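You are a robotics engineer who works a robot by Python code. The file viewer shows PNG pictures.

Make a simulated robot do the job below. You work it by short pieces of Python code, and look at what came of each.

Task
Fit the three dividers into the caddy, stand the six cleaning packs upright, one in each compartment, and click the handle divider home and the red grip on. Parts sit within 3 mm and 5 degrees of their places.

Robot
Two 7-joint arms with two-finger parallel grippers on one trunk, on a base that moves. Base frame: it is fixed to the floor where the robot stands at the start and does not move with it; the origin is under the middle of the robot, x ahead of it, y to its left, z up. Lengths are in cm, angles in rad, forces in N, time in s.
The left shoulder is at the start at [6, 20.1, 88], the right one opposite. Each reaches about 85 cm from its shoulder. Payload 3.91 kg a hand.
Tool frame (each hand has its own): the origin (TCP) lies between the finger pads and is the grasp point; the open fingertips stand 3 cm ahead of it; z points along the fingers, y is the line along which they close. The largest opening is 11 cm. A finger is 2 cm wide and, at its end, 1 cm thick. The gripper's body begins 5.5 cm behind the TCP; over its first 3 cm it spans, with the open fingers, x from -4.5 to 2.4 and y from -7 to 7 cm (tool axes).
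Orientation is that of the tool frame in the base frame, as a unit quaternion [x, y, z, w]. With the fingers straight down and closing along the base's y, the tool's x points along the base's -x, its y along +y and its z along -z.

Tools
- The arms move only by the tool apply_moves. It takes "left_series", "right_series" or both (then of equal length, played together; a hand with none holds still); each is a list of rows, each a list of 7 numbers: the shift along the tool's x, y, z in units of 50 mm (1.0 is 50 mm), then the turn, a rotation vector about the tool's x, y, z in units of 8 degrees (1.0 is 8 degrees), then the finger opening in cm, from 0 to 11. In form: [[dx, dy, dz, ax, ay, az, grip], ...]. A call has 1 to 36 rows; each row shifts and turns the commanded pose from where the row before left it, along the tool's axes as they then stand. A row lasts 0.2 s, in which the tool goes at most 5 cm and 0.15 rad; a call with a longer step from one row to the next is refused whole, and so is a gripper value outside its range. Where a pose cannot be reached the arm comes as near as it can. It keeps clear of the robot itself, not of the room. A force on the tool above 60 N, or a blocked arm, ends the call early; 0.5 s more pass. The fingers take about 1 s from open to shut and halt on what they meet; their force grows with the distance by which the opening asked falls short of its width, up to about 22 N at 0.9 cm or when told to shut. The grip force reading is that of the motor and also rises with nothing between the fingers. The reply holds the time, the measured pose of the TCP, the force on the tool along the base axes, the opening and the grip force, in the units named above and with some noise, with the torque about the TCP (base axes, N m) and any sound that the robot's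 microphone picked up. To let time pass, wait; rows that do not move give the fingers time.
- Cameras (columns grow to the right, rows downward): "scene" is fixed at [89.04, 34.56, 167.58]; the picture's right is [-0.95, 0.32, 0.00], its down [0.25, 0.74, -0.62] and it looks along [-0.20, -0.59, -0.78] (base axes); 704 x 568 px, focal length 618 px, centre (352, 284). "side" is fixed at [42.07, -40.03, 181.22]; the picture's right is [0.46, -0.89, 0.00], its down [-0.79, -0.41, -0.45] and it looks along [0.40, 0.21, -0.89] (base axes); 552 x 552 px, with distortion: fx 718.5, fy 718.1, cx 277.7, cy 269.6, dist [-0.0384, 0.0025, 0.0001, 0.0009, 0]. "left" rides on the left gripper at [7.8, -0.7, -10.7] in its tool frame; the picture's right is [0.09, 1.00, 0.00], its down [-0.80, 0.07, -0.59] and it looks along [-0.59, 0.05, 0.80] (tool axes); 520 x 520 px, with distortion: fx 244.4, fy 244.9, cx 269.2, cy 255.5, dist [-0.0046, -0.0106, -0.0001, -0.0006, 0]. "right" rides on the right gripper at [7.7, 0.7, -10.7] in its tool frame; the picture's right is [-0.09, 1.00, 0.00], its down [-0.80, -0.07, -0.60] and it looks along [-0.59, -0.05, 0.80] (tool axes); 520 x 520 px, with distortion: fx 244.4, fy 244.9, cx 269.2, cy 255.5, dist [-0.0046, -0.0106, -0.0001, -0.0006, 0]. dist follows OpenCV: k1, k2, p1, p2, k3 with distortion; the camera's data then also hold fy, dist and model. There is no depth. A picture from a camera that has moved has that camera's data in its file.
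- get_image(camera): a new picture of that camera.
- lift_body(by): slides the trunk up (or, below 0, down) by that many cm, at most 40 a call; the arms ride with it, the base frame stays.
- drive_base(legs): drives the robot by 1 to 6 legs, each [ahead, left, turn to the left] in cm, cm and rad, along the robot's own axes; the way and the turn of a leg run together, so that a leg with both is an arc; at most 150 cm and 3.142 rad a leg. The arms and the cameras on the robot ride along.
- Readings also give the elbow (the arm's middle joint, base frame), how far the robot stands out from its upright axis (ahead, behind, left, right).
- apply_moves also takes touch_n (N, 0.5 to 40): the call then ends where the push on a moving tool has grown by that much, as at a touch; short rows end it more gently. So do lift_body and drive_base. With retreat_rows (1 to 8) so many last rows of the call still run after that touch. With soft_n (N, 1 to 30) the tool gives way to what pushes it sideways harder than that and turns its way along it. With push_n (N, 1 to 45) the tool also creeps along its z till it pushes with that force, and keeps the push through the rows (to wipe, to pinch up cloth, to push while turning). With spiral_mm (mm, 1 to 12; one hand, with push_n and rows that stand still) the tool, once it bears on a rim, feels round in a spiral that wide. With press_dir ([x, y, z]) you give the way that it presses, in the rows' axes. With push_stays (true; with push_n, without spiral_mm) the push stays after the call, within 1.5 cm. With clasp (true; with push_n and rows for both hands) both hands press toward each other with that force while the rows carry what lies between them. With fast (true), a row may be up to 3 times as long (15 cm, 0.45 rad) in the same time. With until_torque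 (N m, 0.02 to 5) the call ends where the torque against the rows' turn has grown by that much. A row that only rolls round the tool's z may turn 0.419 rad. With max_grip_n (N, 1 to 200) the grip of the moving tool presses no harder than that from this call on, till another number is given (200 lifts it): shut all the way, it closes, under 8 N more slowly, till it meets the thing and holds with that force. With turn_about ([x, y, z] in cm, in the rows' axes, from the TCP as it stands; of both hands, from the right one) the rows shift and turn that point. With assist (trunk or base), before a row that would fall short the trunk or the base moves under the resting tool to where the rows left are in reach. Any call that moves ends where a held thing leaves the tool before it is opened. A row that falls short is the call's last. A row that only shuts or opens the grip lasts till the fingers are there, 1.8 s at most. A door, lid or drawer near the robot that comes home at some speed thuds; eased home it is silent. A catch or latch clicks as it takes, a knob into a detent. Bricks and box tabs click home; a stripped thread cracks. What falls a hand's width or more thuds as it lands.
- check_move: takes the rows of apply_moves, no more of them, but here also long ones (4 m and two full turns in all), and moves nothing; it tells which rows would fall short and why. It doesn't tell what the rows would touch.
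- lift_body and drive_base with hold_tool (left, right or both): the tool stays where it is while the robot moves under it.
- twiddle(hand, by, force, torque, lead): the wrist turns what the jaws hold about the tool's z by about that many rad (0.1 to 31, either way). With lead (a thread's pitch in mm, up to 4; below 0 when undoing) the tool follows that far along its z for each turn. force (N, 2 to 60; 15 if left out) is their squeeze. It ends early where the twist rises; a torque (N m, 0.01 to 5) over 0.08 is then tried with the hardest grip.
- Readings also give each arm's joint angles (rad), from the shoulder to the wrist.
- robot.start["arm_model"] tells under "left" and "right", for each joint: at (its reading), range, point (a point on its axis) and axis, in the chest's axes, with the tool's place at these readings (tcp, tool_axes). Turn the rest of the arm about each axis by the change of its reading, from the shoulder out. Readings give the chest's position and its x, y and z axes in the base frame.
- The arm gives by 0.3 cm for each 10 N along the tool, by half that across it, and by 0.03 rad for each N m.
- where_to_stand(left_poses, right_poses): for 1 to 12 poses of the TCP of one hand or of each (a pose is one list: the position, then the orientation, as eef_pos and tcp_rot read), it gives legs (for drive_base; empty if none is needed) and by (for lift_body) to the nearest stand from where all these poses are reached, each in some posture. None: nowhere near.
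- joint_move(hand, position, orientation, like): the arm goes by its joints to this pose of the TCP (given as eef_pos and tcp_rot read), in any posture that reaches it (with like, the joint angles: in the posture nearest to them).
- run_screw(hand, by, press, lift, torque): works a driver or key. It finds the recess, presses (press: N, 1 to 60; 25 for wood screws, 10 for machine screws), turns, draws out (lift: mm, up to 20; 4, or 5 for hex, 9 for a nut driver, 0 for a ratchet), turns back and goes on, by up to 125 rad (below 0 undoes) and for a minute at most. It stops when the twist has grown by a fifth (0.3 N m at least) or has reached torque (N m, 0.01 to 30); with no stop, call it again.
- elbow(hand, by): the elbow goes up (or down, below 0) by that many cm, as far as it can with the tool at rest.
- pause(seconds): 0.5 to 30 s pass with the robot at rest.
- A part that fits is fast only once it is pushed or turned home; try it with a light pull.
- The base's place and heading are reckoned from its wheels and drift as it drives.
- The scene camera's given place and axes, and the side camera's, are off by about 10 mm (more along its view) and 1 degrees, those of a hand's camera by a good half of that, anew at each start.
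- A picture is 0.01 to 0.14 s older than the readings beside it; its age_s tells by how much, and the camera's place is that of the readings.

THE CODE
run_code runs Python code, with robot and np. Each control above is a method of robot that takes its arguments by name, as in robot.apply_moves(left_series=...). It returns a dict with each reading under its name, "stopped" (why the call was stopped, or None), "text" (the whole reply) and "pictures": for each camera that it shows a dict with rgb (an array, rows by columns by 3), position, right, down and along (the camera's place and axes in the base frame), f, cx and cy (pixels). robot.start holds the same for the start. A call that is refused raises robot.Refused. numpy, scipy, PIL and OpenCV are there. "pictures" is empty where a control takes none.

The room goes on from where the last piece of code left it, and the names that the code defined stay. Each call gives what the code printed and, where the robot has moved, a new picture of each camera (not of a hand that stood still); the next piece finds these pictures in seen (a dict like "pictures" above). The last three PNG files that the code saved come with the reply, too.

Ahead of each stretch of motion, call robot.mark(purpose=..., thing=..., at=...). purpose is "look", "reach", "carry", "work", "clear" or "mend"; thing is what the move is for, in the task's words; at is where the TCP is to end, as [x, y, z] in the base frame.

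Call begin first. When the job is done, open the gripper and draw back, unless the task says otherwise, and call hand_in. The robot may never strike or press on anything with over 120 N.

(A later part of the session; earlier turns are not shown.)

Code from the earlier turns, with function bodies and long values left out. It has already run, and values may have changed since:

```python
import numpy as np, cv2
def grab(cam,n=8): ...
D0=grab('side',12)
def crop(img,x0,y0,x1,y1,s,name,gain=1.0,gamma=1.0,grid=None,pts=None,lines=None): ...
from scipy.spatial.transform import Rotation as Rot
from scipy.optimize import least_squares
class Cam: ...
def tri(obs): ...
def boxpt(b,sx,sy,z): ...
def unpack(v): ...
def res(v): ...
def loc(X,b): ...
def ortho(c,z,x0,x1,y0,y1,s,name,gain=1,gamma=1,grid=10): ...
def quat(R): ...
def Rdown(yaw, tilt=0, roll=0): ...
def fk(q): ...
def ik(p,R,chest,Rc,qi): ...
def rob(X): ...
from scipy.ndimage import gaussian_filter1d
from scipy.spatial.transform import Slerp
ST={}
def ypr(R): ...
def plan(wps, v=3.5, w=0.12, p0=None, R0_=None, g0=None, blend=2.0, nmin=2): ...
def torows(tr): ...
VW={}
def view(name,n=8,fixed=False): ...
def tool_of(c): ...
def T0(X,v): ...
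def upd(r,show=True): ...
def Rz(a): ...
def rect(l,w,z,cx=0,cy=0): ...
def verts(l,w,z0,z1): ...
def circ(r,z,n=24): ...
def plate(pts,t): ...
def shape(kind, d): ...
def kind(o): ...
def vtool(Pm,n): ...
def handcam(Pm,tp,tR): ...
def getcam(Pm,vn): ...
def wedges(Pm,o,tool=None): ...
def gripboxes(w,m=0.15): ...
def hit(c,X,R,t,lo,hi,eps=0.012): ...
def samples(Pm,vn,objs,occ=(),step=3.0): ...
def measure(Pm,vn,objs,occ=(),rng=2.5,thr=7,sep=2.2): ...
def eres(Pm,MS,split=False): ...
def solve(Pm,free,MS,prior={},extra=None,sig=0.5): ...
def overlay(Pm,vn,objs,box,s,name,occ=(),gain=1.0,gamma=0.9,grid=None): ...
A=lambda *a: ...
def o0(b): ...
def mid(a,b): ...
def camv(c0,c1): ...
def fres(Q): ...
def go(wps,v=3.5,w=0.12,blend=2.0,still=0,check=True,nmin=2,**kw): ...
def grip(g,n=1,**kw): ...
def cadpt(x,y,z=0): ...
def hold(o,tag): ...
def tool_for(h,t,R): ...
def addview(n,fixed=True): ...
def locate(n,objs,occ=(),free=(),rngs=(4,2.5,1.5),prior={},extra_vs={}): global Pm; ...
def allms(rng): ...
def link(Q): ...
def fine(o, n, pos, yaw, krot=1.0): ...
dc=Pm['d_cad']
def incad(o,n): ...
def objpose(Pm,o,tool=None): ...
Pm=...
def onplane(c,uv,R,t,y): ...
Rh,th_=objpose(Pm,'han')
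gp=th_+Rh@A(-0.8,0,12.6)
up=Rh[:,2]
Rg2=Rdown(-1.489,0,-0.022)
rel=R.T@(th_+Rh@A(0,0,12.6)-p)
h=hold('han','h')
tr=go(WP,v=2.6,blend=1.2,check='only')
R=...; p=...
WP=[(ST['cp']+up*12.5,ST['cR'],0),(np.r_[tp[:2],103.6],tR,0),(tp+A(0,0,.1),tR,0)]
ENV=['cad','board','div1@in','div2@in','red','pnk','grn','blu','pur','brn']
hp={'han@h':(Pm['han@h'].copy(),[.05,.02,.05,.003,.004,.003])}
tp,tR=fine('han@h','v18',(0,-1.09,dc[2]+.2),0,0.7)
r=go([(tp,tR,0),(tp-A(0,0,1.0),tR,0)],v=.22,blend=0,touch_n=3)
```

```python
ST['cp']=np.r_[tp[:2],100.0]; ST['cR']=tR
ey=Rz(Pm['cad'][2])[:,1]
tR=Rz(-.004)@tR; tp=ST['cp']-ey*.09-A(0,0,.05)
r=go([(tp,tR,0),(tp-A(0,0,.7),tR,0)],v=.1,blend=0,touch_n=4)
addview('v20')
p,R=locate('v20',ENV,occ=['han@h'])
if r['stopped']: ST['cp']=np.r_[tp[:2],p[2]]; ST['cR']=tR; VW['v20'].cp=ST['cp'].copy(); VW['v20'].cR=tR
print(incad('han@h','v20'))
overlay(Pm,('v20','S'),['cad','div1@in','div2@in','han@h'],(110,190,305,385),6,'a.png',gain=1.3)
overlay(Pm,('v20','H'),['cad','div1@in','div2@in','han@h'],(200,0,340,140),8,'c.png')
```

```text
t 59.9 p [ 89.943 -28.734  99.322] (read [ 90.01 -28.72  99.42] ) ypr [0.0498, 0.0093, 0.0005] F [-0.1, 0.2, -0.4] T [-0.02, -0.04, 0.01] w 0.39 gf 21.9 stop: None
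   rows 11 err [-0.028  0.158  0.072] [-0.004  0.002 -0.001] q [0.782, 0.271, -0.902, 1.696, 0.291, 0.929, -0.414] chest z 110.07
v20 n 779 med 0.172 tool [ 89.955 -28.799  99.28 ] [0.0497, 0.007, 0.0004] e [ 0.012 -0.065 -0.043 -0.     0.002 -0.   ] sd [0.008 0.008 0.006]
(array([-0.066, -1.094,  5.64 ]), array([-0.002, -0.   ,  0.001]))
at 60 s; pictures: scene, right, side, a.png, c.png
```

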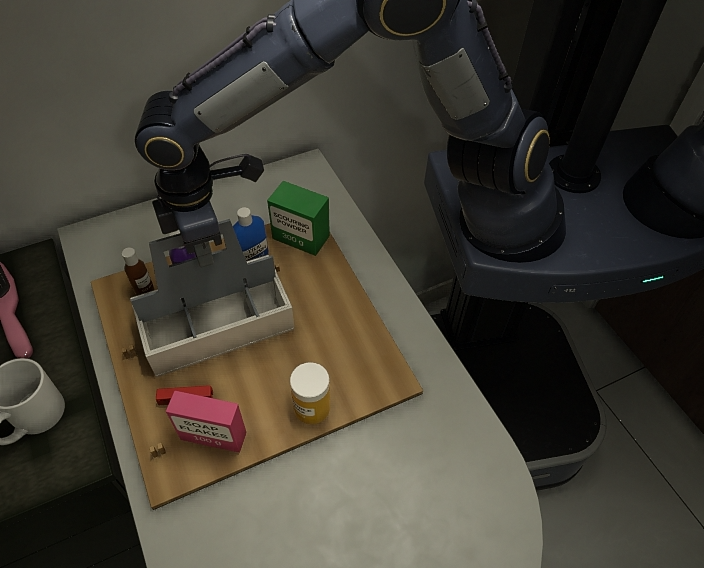

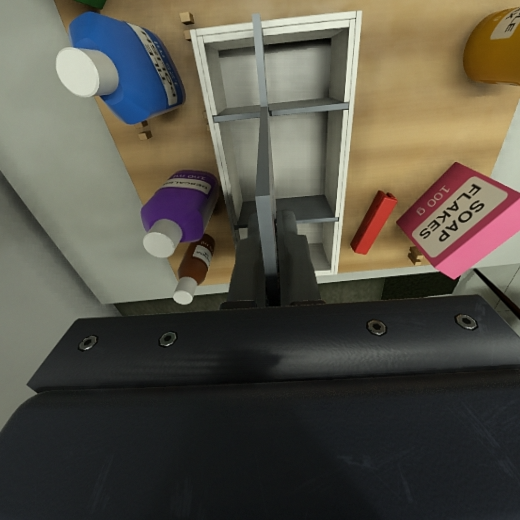

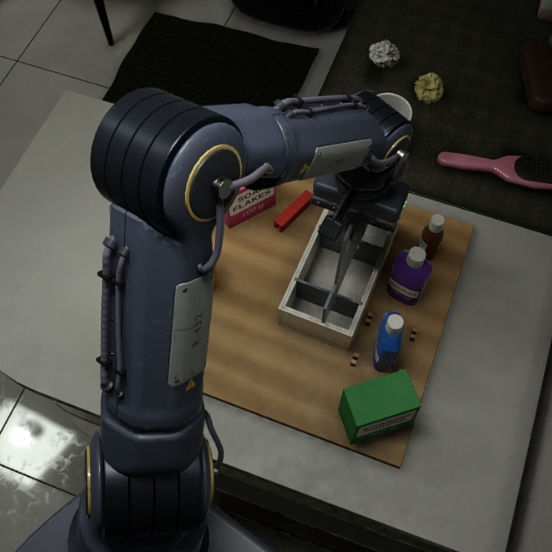

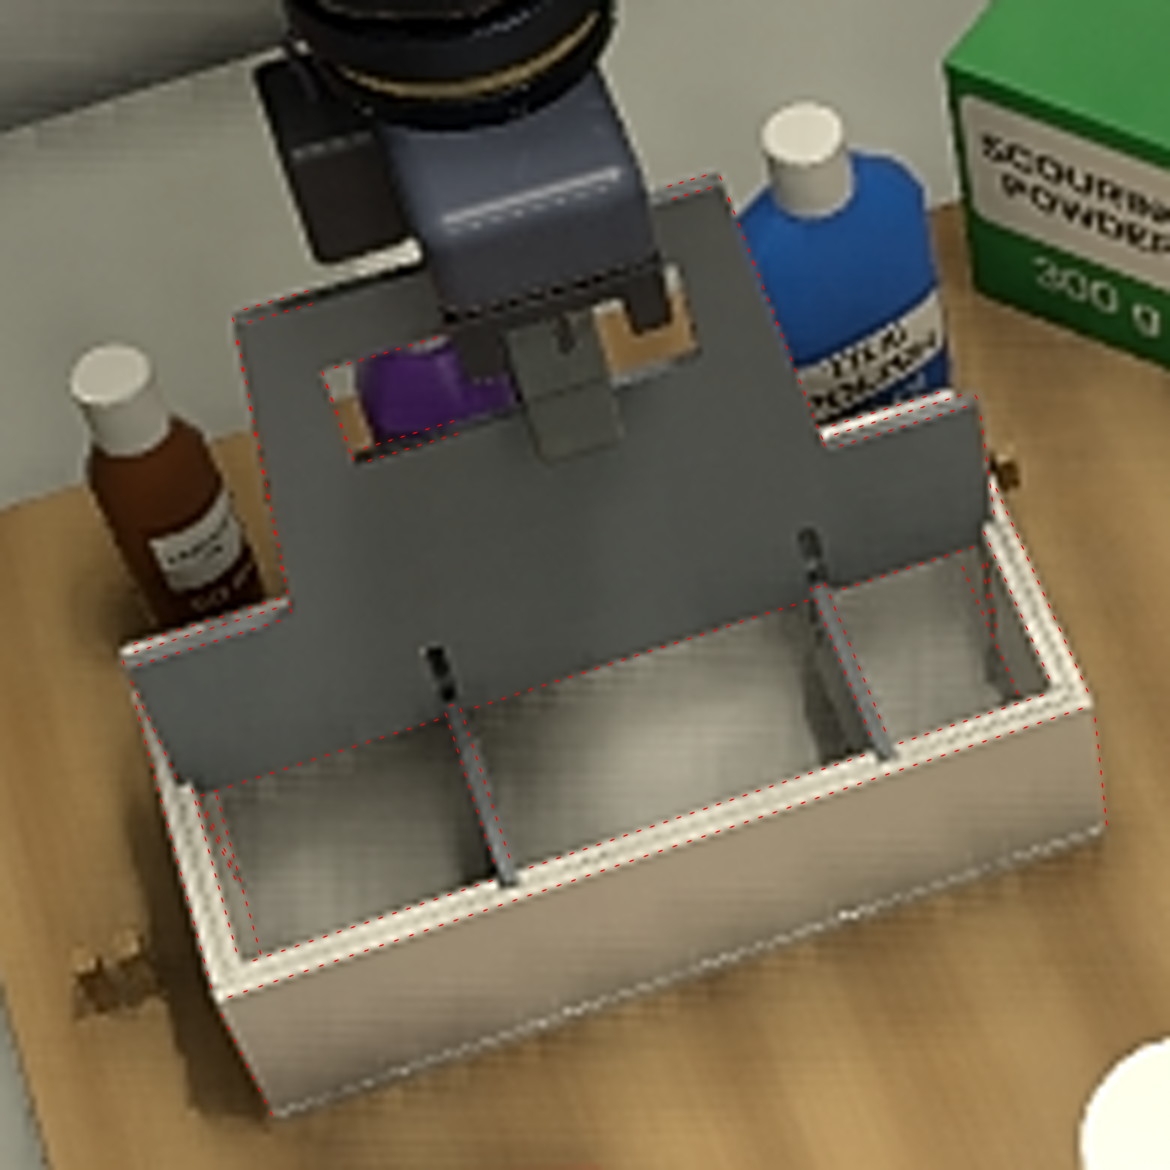

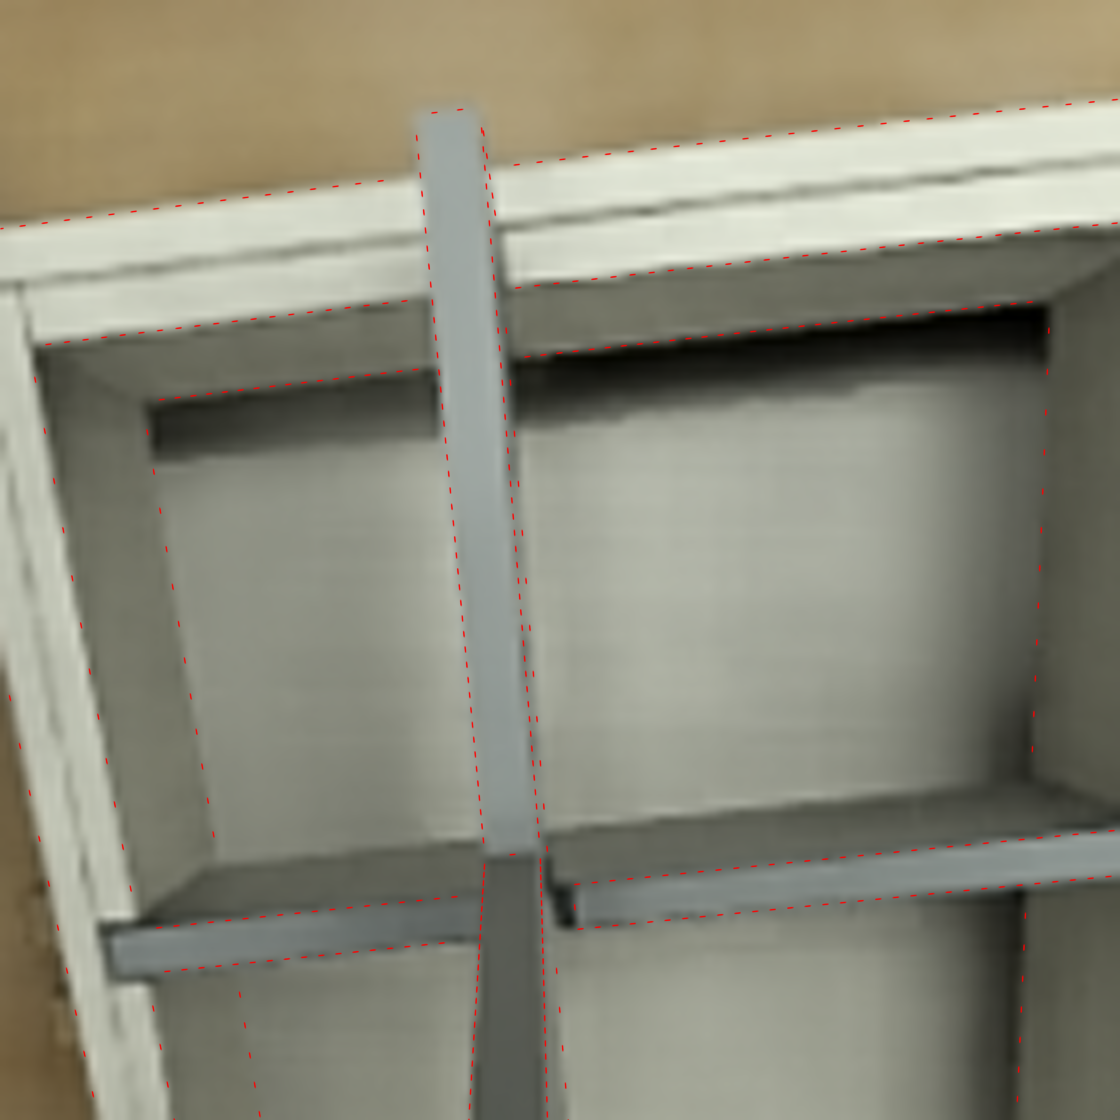

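```python
tp,tR=fine('han@h','v20',(-.01,-1.09,1.6),0,0.0); print(tp,ypr(tR))
r=go([(tp,tR,0)],v=.35,touch_n=3.5)
if not r['stopped']: r=go([(tp-A(0,0,1.05),tR,0)],v=.12,touch_n=3,still=2)
addview('v21')
p,R=locate('v21',ENV,occ=['han@h'])
if r['stopped']: ST['cp']=np.r_[tp[:2],p[2]]; ST['cR']=tR; VW['v21'].cp=ST['cp'].copy(); VW['v21'].cR=tR
print(incad('han@h','v21'))
overlay(Pm,('v21','S'),['cad','div1@in','div2@in','han@h'],(110,190,305,385),6,'a.png',gain=1.3)
overlay(Pm,('v21','H'),['cad','div1@in','div2@in','han@h'],(160,0,400,200),5,'c.png')
```

```text
[ 90.026 -28.885  95.21 ] [0.051 0.011 0.004]
t 62.9 p [ 89.979 -28.672  95.214] (read [ 89.95 -28.73  95.38] ) ypr [0.0503, 0.007, 0.0004] F [-0.6, -0.3, -0.7] T [0.0, 0.01, 0.03] w 0.39 gf 21.7 stop: None
   rows 14 err [-0.048  0.213  0.004] [-0.004  0.004 -0.001] q [0.859, 0.361, -0.845, 1.724, 0.391, 0.84, -0.489] chest z 110.07
t 65.5 p [ 89.936 -28.771  94.462] (read [ 90.12 -28.68  94.51] ) ypr [0.0509, 0.0066, 0.0001] F [0.0, 0.2, 0.4] T [0.03, -0.03, -0.02] w 0.39 gf 22.0 stop: stopped in row 10 (right hand): the force on the tool changed by as much as was asked; the commanded pose now lies on the row's line, as far along as the tool got
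   > stopped in row 10 (right hand): the force on the tool changed by as much as was asked; the commanded pose now lies on the row's line, as far along as the tool got
   rows 13 err [-0.091  0.114  0.302] [-0.004  0.005 -0.   ] q [0.876, 0.38, -0.831, 1.728, 0.412, 0.82, -0.504] chest z 110.07
v21 n 646 med 0.16 tool [ 90.014 -28.772  94.343] [0.05, 0.0061, -0.0] e [ 0.078 -0.001 -0.118 -0.     0.001 -0.001] sd [0.005 0.006 0.005]
(array([-0.017, -1.075,  0.703]), array([-0.002,  0.001,  0.   ]))
at 65 s; pictures: scene, right, side, a.png, c.png
```

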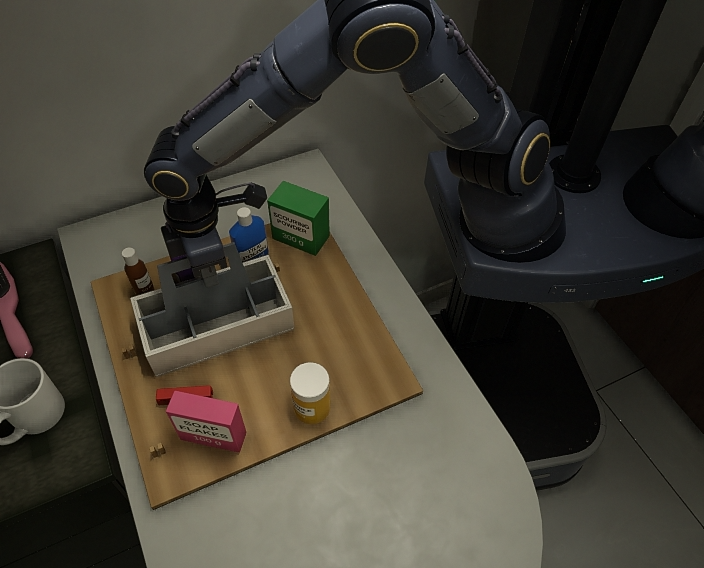

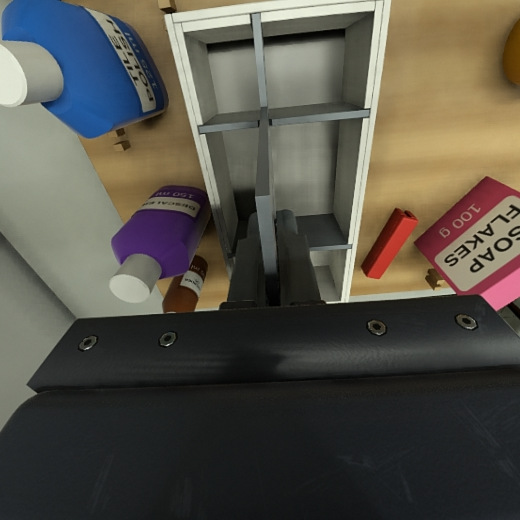

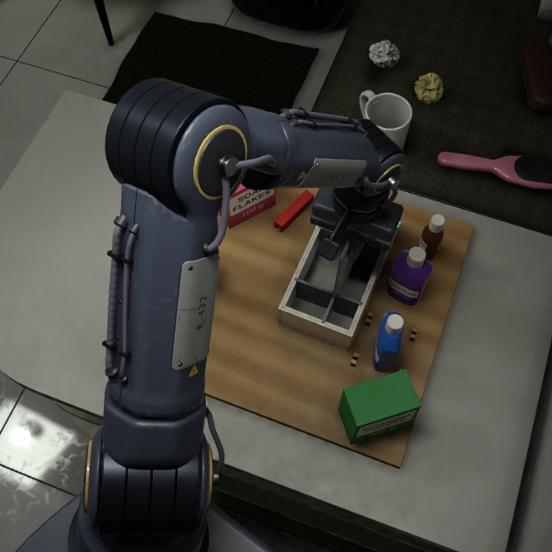

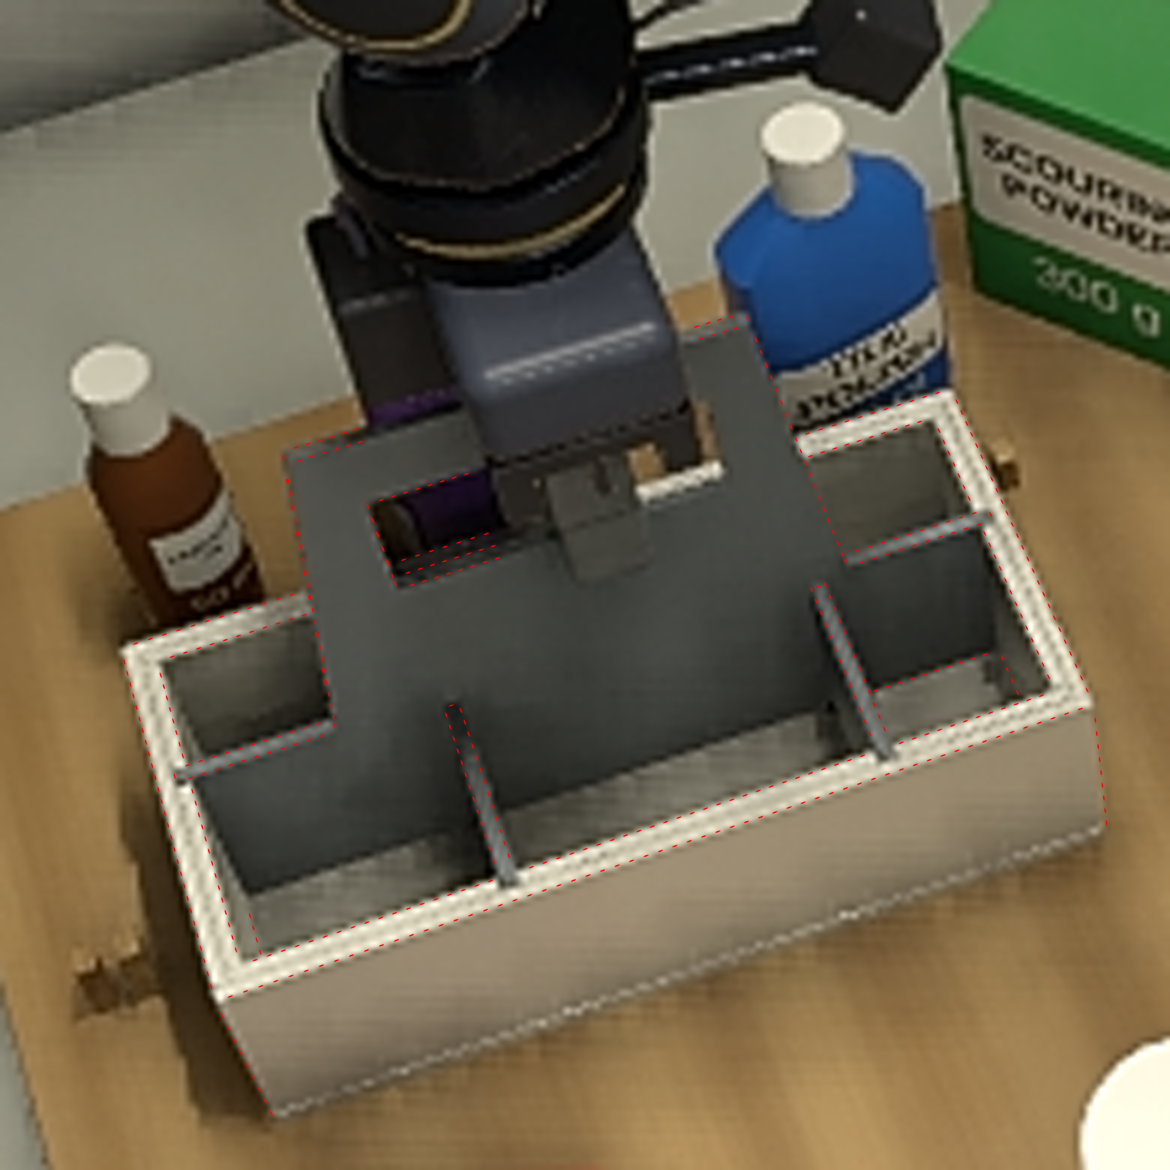

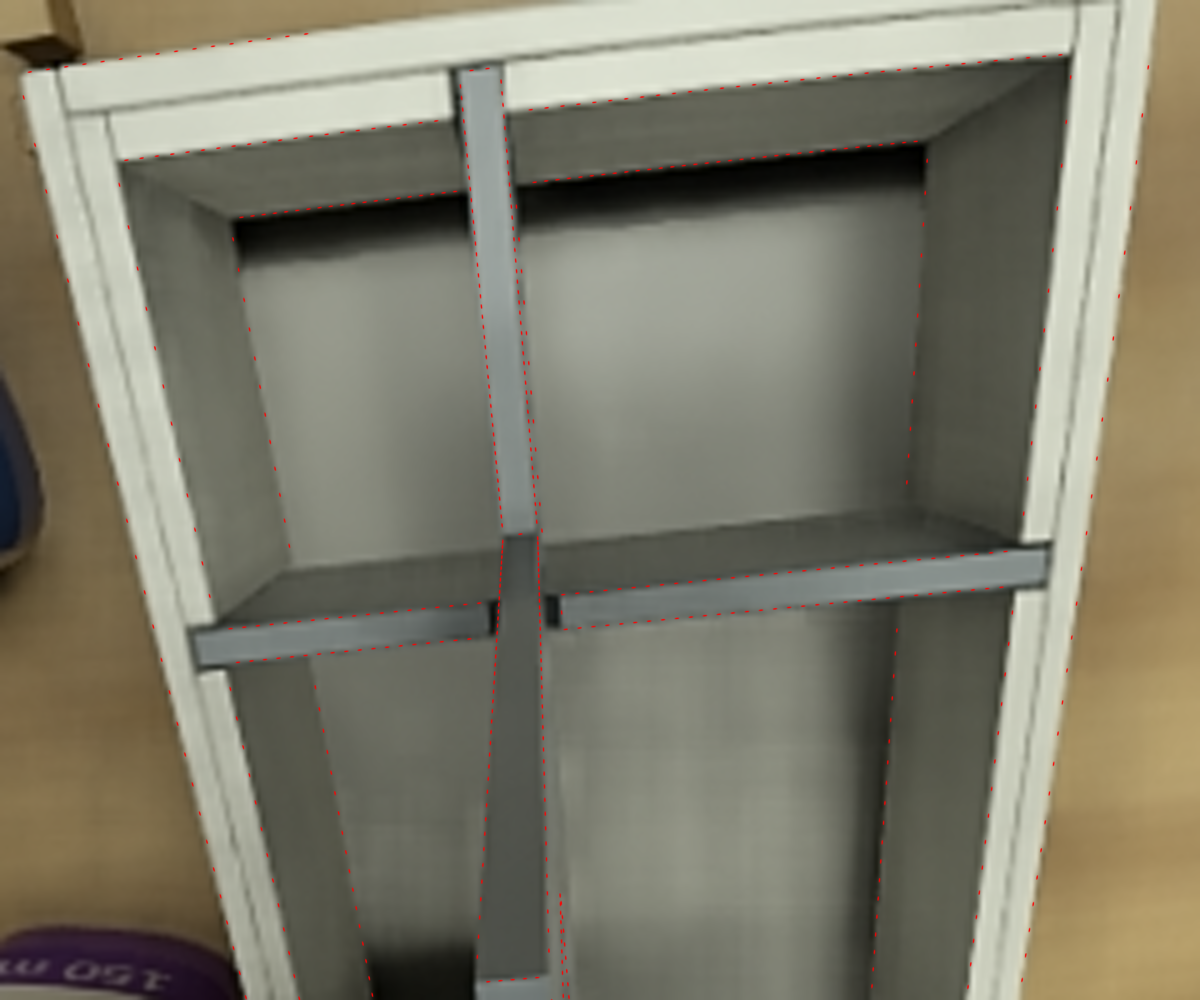

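```python
from scipy.spatial import ConvexHull
Pm['han@in']=np.r_[cadpt(0,-1.09)[:2],Pm['cad'][2],.7]
X,e=tri([(getcam(Pm,('v21','S')),(309.5,379)),(getcam(Pm,('v5','D')),(197,255))]); print(X,e)
Pm['jar']=np.r_[getcam(Pm,('v21','S')).atz((309.5,379),Pm['zb'][0]+9)[:2],0]
for rng in (4,2):
    MS=measure(Pm,('v21','S'),['jar'],rng=rng)+measure(Pm,('v5','D'),['jar'],rng=rng); Pm,sd=solve(Pm,['jar'],MS,{'jar':([0,0,0],[1e4,1e4,.001])})
print('jar',Pm['jar'],np.median(np.abs(eres(Pm,MS))))
tt=np.arange(96)*2*np.pi/96
def bodypts(b):
    x,y,yaw,a,bb,n,hb,rn,hn=b
    r=(np.abs(np.cos(tt)/a)**n+np.abs(np.sin(tt)/bb)**n)**(-1/n); ring=np.stack([r*np.cos(tt),r*np.sin(tt),0*tt],1)
    neck=np.stack([rn*np.cos(tt),rn*np.sin(tt),0*tt+hn],1)
    return np.vstack([ring+A(0,0,.1),ring+A(0,0,hb),neck])@Rz(yaw).T+A(x,y,Pm['zb'][0])
def silmeas(b,vn,occ,rng,thr=5):
    c=getcam(Pm,vn); X=bodypts(b); uv=c.proj(X); hv=ConvexHull(uv).vertices
    P2=uv[np.r_[hv,hv[0]]]; X2=X[np.r_[hv,hv[0]]]; s=np.r_[0,np.cumsum(np.linalg.norm(np.diff(P2,axis=0),axis=1))]; q=np.arange(0,s[-1],2.0)
    k=np.searchsorted(s,q,'right')-1; f=((q-s[k])/(s[k+1]-s[k]))[:,None]; u=P2[k]+f*(P2[k+1]-P2[k]); Xs=X2[k]+f*(X2[k+1]-X2[k])
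    tg=P2[k+1]-P2[k]; tg/=np.linalg.norm(tg,axis=1)[:,None]; n=np.stack([tg[:,1],-tg[:,0]],1)
    H_,W_=c.img.shape[:2]; ok=(u[:,0]>6)&(u[:,1]>6)&(u[:,0]<W_-7)&(u[:,1]<H_-7)&(Xs[:,2]<Pm['zb'][0]+b[6]+.6*(b[8]-b[6]))
    for o in occ:
        R,t=objpose(Pm,o)
        for lo,hi in shape(kind(o),Pm['d_'+kind(o)])[1]: ok&=~hit(c,Xs,R,t,lo,hi,-.15)
    if vn[0]:
        tl=vtool(Pm,vn[0])
        for lo,hi in gripboxes(VW[vn[0]].w): ok&=~hit(c,Xs,tl[1],tl[0],lo,hi)
    u,n,tg=u[ok],n[ok],tg[ok]
    if len(u)==0: return c,u,n,u
    ss=np.arange(-rng-1.5,rng+1.51,.25); Q=u[:,None]+ss[None,:,None]*n[:,None]
    prof=cv2.remap(c.img.astype(np.float32),Q[...,0].astype(np.float32),Q[...,1].astype(np.float32),cv2.INTER_CUBIC)
    g=np.linalg.norm(gaussian_filter1d(prof,1.8,axis=1,order=1,mode='nearest'),axis=2)*4; g[:,np.abs(ss)>rng]=0
    k=g.argmax(1); ok=(g.max(1)>thr)&(np.abs(ss[k])<rng-.2)
    return c,(u+ss[k][:,None]*n)[ok],n[ok],u
BD={'blu':np.r_[Pm['blu'][:2],.25,3.1,1.55,3,8.7,1.2,10.2],'pur':np.r_[Pm['pur'][:2],1.5,2.6,2.0,3,8.7,1.3,10.2],'brn':np.r_[Pm['brn'][:2],0,1.55,1.55,2,7,1.1,8.3],'jar':np.r_[Pm['jar'][:2],0,2.65,2.65,2,7.2,2.7,8.9]}
BV={'blu':[(None,'S'),(None,'D'),('v1','H'),('v18','H'),('v21','H'),('v2','H'),('v12','H')],'pur':[(None,'S'),(None,'D'),('v1','H'),('v2','H'),('v9','H'),('v10','H'),('v18','H'),('v21','H'),('v5','H')],
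'brn':[(None,'S'),(None,'D'),('v1','H'),('v9','H'),('v10','H'),('v18','H')],'jar':[('v21','S'),('v3','H'),('v18','H'),('v15','H')]}
ims=[]
for o in BD:
    occ=[x for x in ['cad','grn','blu','pur','brn'] if x!=o]; b0=BD[o].copy()
    for rng in (5,4,2.5,1.5):
        M_=[silmeas(BD[o],vn,occ,rng) for vn in BV[o]]
        def f(b):
            X=bodypts(b); return np.concatenate([(c.proj(X)@n.T).max(0)-(u*n).sum(1) for c,u,n,_ in M_ if len(u)]+[(b-b0)/A(.1,.1,1 if o in('blu','pur') else .001,1,1,2,2,.2,1)])
        s=least_squares(f,BD[o],loss='cauchy',f_scale=.5); BD[o]=s.x
    print(o,BD[o],np.median(np.abs(s.fun)),len(s.fun))
L=lambda vn:[np.array([p,p+.4]) for o in BD for p in silmeas(BD[o],vn,['cad'],1.5)[3]]
crop(VW['v18'].img,40,0,260,310,4,'a.png',lines=L(('v18','H'))); crop(D0['rgb'],350,200,470,385,6,'b.png',gain=1.4,lines=L((None,'D')))
Li,Wi=dc[3:5]; xs=[(-Li/2,dc[6]-.2),(dc[6]+.2,dc[7]-.2),(dc[7]+.2,Li/2)]; ys=[(-Wi/2,-1.09-.2),(-1.09+.2,Wi/2)]
for x in xs:
    for y in ys: print('centre',round(np.mean(x),2),round(np.mean(y),2),'size',round(x[1]-x[0],2),round(y[1]-y[0],2))
```

```text
[80.829 -8.528 89.791] [array([-0.2, -0.1]), array([-0.2,  0.1])]
jar [80.88  -8.349  0.   ] 0.13624836738658802
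blu [ 81.98  -38.789   0.31    3.012   1.544   3.198   8.908   0.889  10.794] 0.24237954772630133 537
pur [ 93.    -37.778   1.464   2.717   1.969   3.334   8.895   1.258  10.272] 0.2506477214324221 702
brn [100.912 -38.443   0.      1.603   1.582   2.02    6.739   1.081   8.19 ] 0.23822242434761165 225
jar [80.865 -8.329  0.     2.7    2.656  1.967  7.201  2.779  7.552] 0.2590426595990323 334
centre -8.36 -3.11 size 4.43 3.65
centre -8.36 2.02 size 4.43 5.83
centre -1.02 -3.11 size 9.46 3.65
centre -1.02 2.02 size 9.46 5.83
centre 7.35 -3.11 size 6.47 3.65
centre 7.35 2.02 size 6.47 5.83
at 65 s; pictures: a.png, b.png
```

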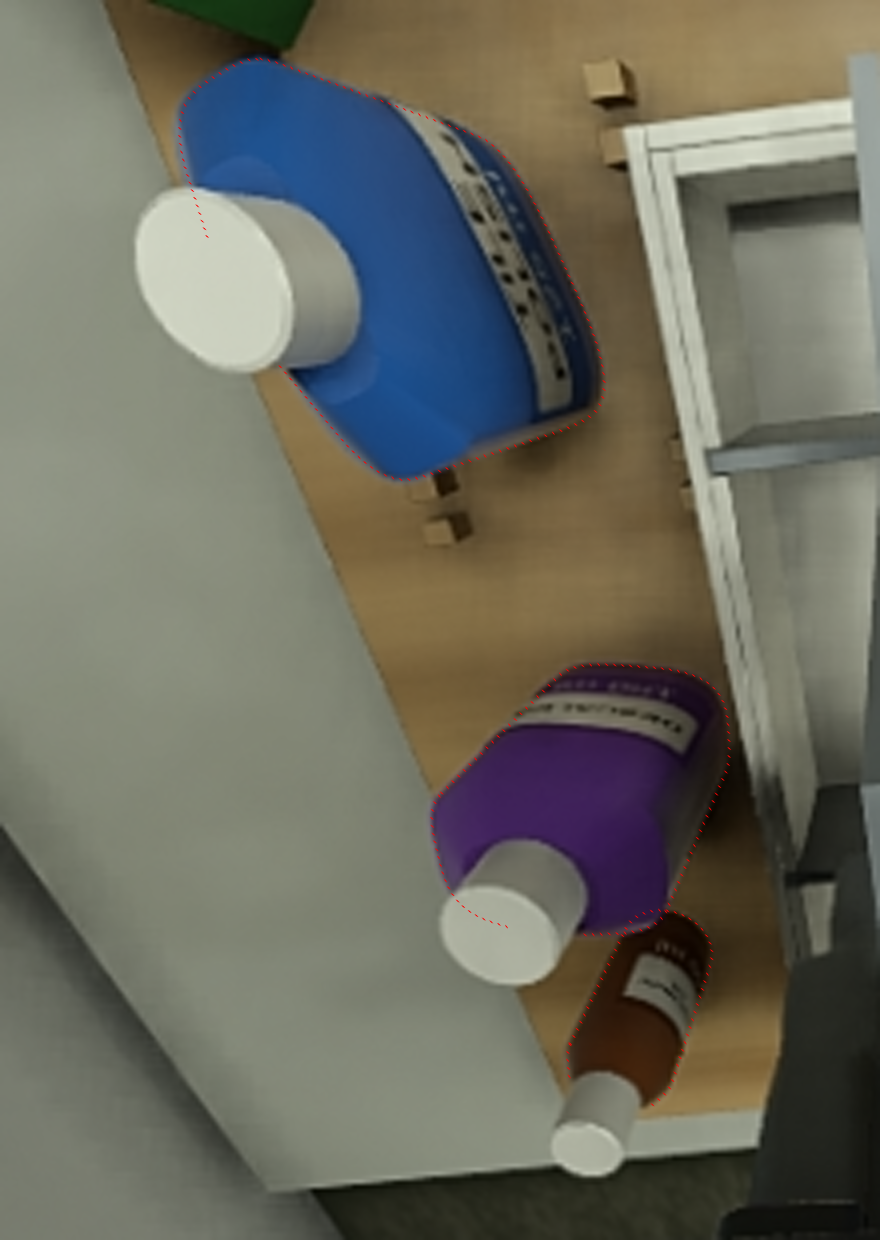

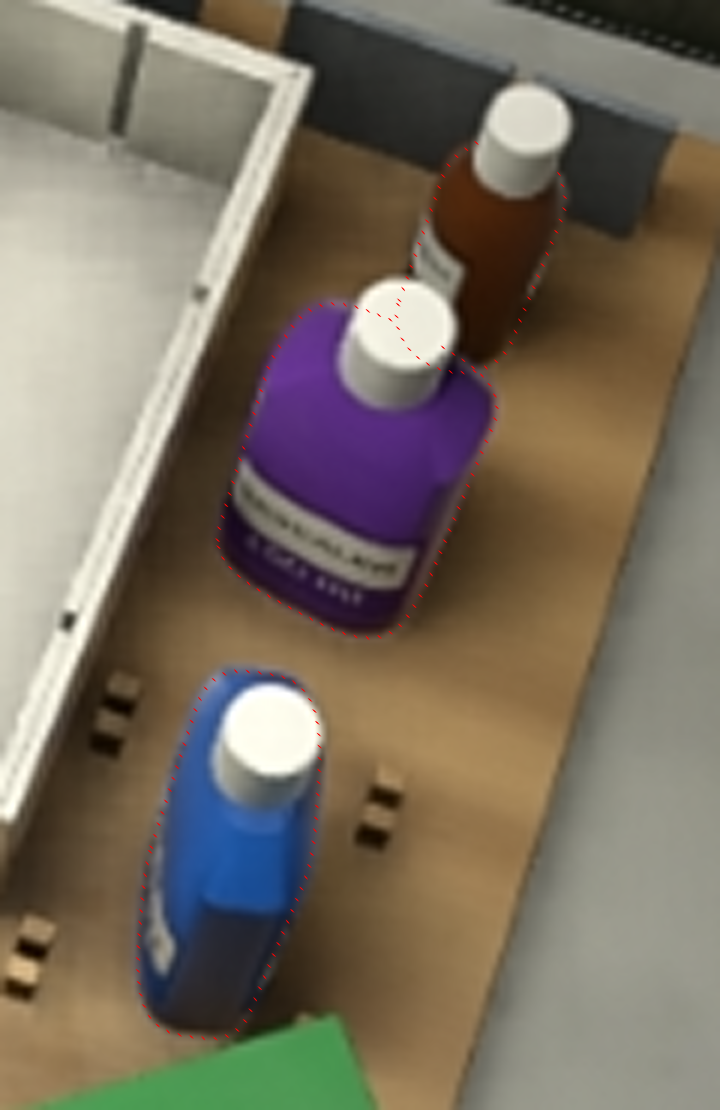

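```python
for o in ('blu','pur','brn'): Pm[o]=BD[o][:3].copy()
def solids(o):
    k=kind(o); d=Pm['d_'+k]
    if k in('jar','brn'): return [('c',BD[k][3],0,BD[k][6]+.6),('c',d[0]+.05,0,d[1])]
    if k in('blu','pur'):
        a,b=BD[k][3:5]; return [('b',(-a,-b,0),(a,b,9.3)),('b',(-a*.7,-b*.8,0),(a*.7,b*.8,10.0)),('c',d[0]+.05,0,d[1])]
    return [('b',lo,hi) for lo,hi in shape(k,d)[1]]
def sdf(S,X):
    out=np.full(len(X),99.)
    for s in S:
        if s[0]=='b': lo,hi=np.array(s[1]),np.array(s[2]); q=np.abs(X-(lo+hi)/2)-(hi-lo)/2
        else: q=np.stack([np.hypot(X[:,0],X[:,1])-s[1],np.abs(X[:,2]-(s[2]+s[3])/2)-(s[3]-s[2])/2],1)
        out=np.minimum(out,np.linalg.norm(np.maximum(q,0),axis=1)+np.minimum(q.max(1),0))
    return out
def surf(S,h=.35):
    P_=[]
    for s in S:
        if s[0]=='b':
            g=[np.linspace(a,b,max(2,int((b-a)/h)+1)) for a,b in zip(s[1],s[2])]; G=np.stack(np.meshgrid(*g,indexing='ij'),-1); m=np.ones(G.shape[:3],bool); m[1:-1,1:-1,1:-1]=False; P_.append(G[m])
        else: P_.append(np.array([(s[1]*np.cos(t),s[1]*np.sin(t),z) for t in tt[::3] for z in np.linspace(s[2],s[3],20)]))
    return np.vstack(P_)
BODY=surf([('b',(-2.4,-7,-10),(2.4,7,-5.5)),('b',(-4.5,-2.2,-10),(0,2.2,-5.5)),('b',(6.8,-.8,-13.6),(10.4,2.2,-9.6)),('c',4.2,-25,-9)])
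def clear(tr,env,held=None):
    res={}; HP=surf(solids(held)) if held else None; E={o:(objpose(Pm,o),solids(o)) for o in env if o!='board'}
    for i in range(len(tr)-1):
        for f in (.5,1):
            p=tr[i][0]*(1-f)+tr[i+1][0]*f; R=Slerp([0,1],Rot.from_matrix([tr[i][1],tr[i+1][1]]))(f).as_matrix(); w=(ST['r']['right_grip_width'] if held else tr[i+1][2])/2
            FG=surf([('b',(-1,w,-.2),(1,w+1.12,3)),('b',(-1,-w-1.12,-.2),(1,-w,3)),('b',(-1.1,w,-5.5),(1.1,w+1.55,.2)),('b',(-1.1,-w-1.55,-5.5),(1.1,-w,.2))])
            sets={'body':BODY@R.T+p,'fing':FG@R.T+p}
            if held: Ro,to=objpose(Pm,held,(p,R)); sets['held']=HP@Ro.T+to
            for o,((Ro,to),S) in E.items():
                for k,X in sets.items():
                    d=sdf(S,(X-to)@Ro).min()
                    if d<res.get((k,o),(2.0,))[0]: res[(k,o)]=(round(float(d),2),i+1)
    print('clear',len(tr)-1,res); return min([v[0] for v in res.values()]+[2])
ENV=['board','cad','div1@in','div2@in','han@in','red','pnk','grn','blu','pur','brn','jar']
def grasp_pose(o,yaw,tilt,depth):
    # pad area centred on the thing's axis; fingertips 'depth' under its top
    R=Rdown(yaw,tilt); d=Pm['d_'+kind(o)]; c=objpose(Pm,o)[1]+A(0,0,d[-1]-depth/2)
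    return c+R[:,2]*(depth/2/np.cos(tilt)-2.92),R
gp,Rg=grasp_pose('pnk',Pm['pnk'][2]+np.pi/2,.45,2.6); print(gp)
pre=gp+A(0,0,4.5)
WP=[(ST['cp']+A(0,0,8.6),ST['cR'],3),(A(93.5,-15,101.5),Rg,11),(pre,Rg,11)]
ST['g']=1.8; tr=go(WP,v=3,blend=1.2,check='only'); m=clear(tr,ENV)
assert m>.4
robot.mark(purpose='clear',thing='handle divider',at=list(WP[0][0]))
grip(1.8)
robot.mark(purpose='reach',thing='soap flakes pack',at=list(gp))
go(WP,v=3,blend=1.2)
addview('v22'); locate('v22',ENV)
locate('v22',ENV,free=['pnk'],rngs=(2,1.5))
overlay(Pm,('v22','H'),ENV,(20,0,500,320),2.5,'a.png')
```

```text
[95.384 -9.498 90.641]
17 every row is in reach
clear 17 {('fing', 'han@in'): (0.64, 1), ('fing', 'pnk'): (1.71, 17)}
t 66.0 p [ 89.912 -28.739  94.462] (read [ 90.1  -28.65  94.51] ) ypr [0.0509, 0.0054, -0.0006] F [-0.1, -1.1, 0.2] T [0.0, 0.03, 0.04] w 1.78 gf 0.0 stop: None
   > right_mean force: [0.31, -0.02, -0.07]
t 69.9 p [95.294 -9.348 95.041] (read [95.36 -9.39 95.1 ] ) ypr [1.0017, 0.4448, 0.0045] F [-0.1, 0.2, -0.2] T [0.0, -0.03, 0.01] w 10.92 gf 0.1 stop: None
   rows 17 err [-0.091  0.15  -0.101] [-0.002  0.006 -0.   ] q [0.831, 0.387, -0.501, 1.698, 0.784, 0.604, -1.473] chest z 110.07
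v22 n 382 med 0.232 tool [95.32  -9.358 94.974] [1.0034, 0.4508, 0.0037] e [ 0.026 -0.01  -0.067  0.005 -0.004  0.001] sd [0.009 0.01  0.006]
v22 n 382 med 0.185 tool [95.414 -9.352 94.972] [1.0012, 0.4487, 0.0056] e [ 0.121 -0.004 -0.069  0.004 -0.001 -0.   ] sd [0.02  0.012 0.008]
   pnk [95.808 -8.95  -0.566] [0.014 0.008 0.002]
at 70 s; pictures: scene, right, side, a.png
```

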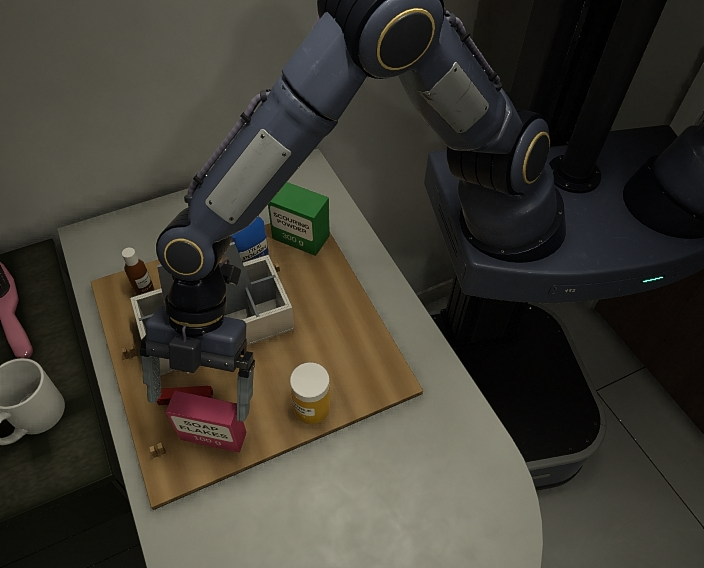

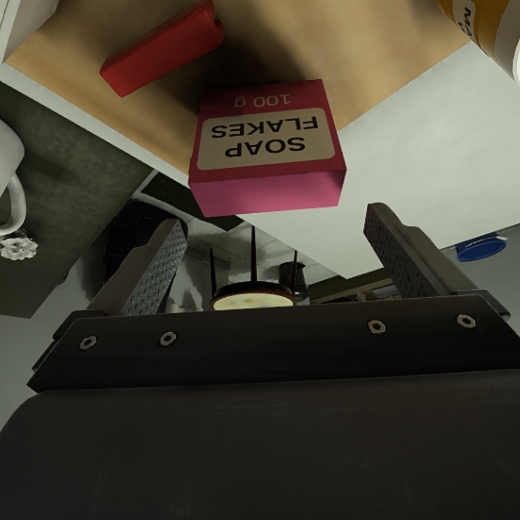

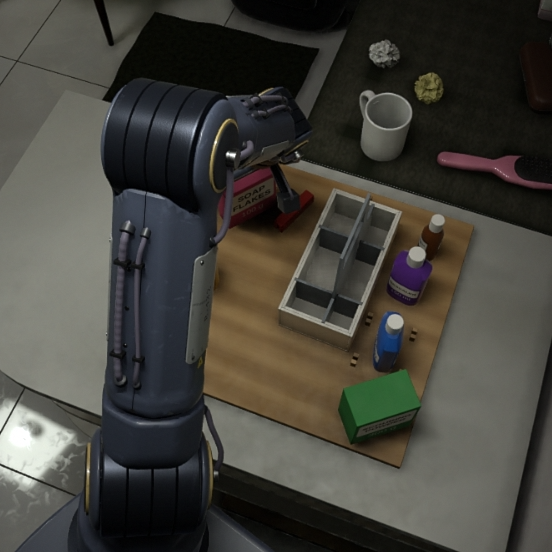

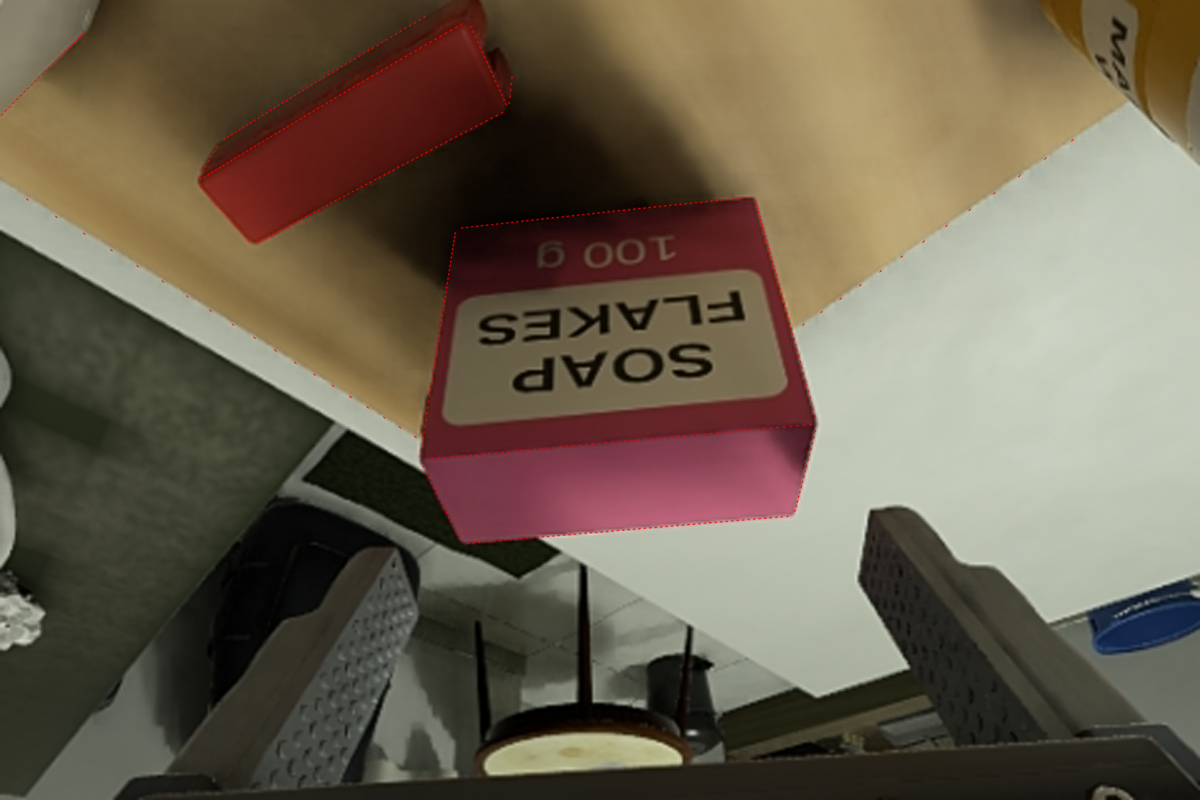

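```python
gp,Rg=grasp_pose('pnk',Pm['pnk'][2]+np.pi/2,.45,2.6)
p,R=vtool(Pm,'v22'); tgt=ST['cp']+(gp-p)
WP=[(tgt,Rg,10.4)]; tr=go(WP,v=1.5,check='only'); assert clear(tr,ENV)>.3
go(WP,v=1.5); grip(0)
addview('v23')
E2=[o for o in ENV if o!='pnk']
ST['p'],ST['R']=locate('v23',ENV)
h=hold('pnk','h'); print(h)
hp={'pnk@h':(Pm['pnk@h'].copy(),[.1,.1,.1,.01,.01,.01])}
locate('v23',E2+['pnk@h'],free=['pnk@h'],prior=hp,rngs=(3,1.5))
tp,tR=tool_for('pnk@h',cadpt(-1.02,-3.13,dc[2]+.8),Rz(Pm['cad'][2])); print(tp,ypr(tR))
top=ST['cp'][2]+19.5
WP=[(ST['cp']+A(0,0,9),ST['cR'],0),(A(93.3,-18,top),Rdown(1.35,.45),0),(np.r_[(tp-ey*1.6)[:2],top],tR,0),(tp-ey*1.0+A(0,0,7),tR,0),(tp,tR,0)]
tr=go(WP,v=3,blend=1.2,check='only'); clear(tr,E2,'pnk@h')
overlay(Pm,('v23','H'),E2+['pnk@h'],(20,0,500,320),2.5,'a.png')
```

```text
5 every row is in reach
clear 5 {('fing', 'pnk'): (0.64, 5)}
t 71.6 p [95.38  -9.468 90.785] (read [95.44 -9.46 90.89] ) ypr [1.007, 0.443, -0.0048] F [0.0, -0.2, -0.2] T [0.01, -0.02, -0.04] w 10.33 gf 0.2 stop: None
   rows 5 err [-0.053  0.17  -0.025] [-0.008  0.     0.001] q [0.922, 0.475, -0.414, 1.707, 0.906, 0.524, -1.614] chest z 110.07
t 72.7 p [95.244 -9.56  90.852] (read [95.4  -9.49 90.9 ] ) ypr [1.0061, 0.4479, -0.0036] F [0.9, 0.1, 0.3] T [-0.02, -0.03, 0.03] w 8.82 gf 22.3 stop: None
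   > right_mean force: [0.3, -0.34, 0.41]
v23 n 360 med 0.193 tool [95.426 -9.465 90.69 ] [1.0062, 0.4509, -0.0031] e [ 0.181  0.095 -0.162  0.003 -0.001  0.   ] sd [0.006 0.01  0.006]
[ 3.594 -0.02   8.889  0.352  0.356  1.543]
v23 n 356 med 0.184 tool [95.389 -9.507 90.755] [1.0063, 0.4546, -0.001] e [ 0.144  0.053 -0.097  0.007 -0.002  0.001] sd [0.019 0.012 0.015]
   pnk@h [ 3.589 -0.025  8.859  0.347  0.354  1.542] [0.008 0.01  0.011 0.003 0.002 0.003]
[ 90.003 -31.418  97.849] [ 1.625  0.447 -0.005]
19 every row is in reach
clear 19 {('held', 'han@in'): (0.26, 19), ('fing', 'han@in'): (0.22, 19), ('held', 'cad'): (0.83, 19), ('held', 'div1@in'): (0.83, 19), ('held', 'div2@in'): (0.83, 19)}
at 73 s; pictures: scene, right, side, a.png
```

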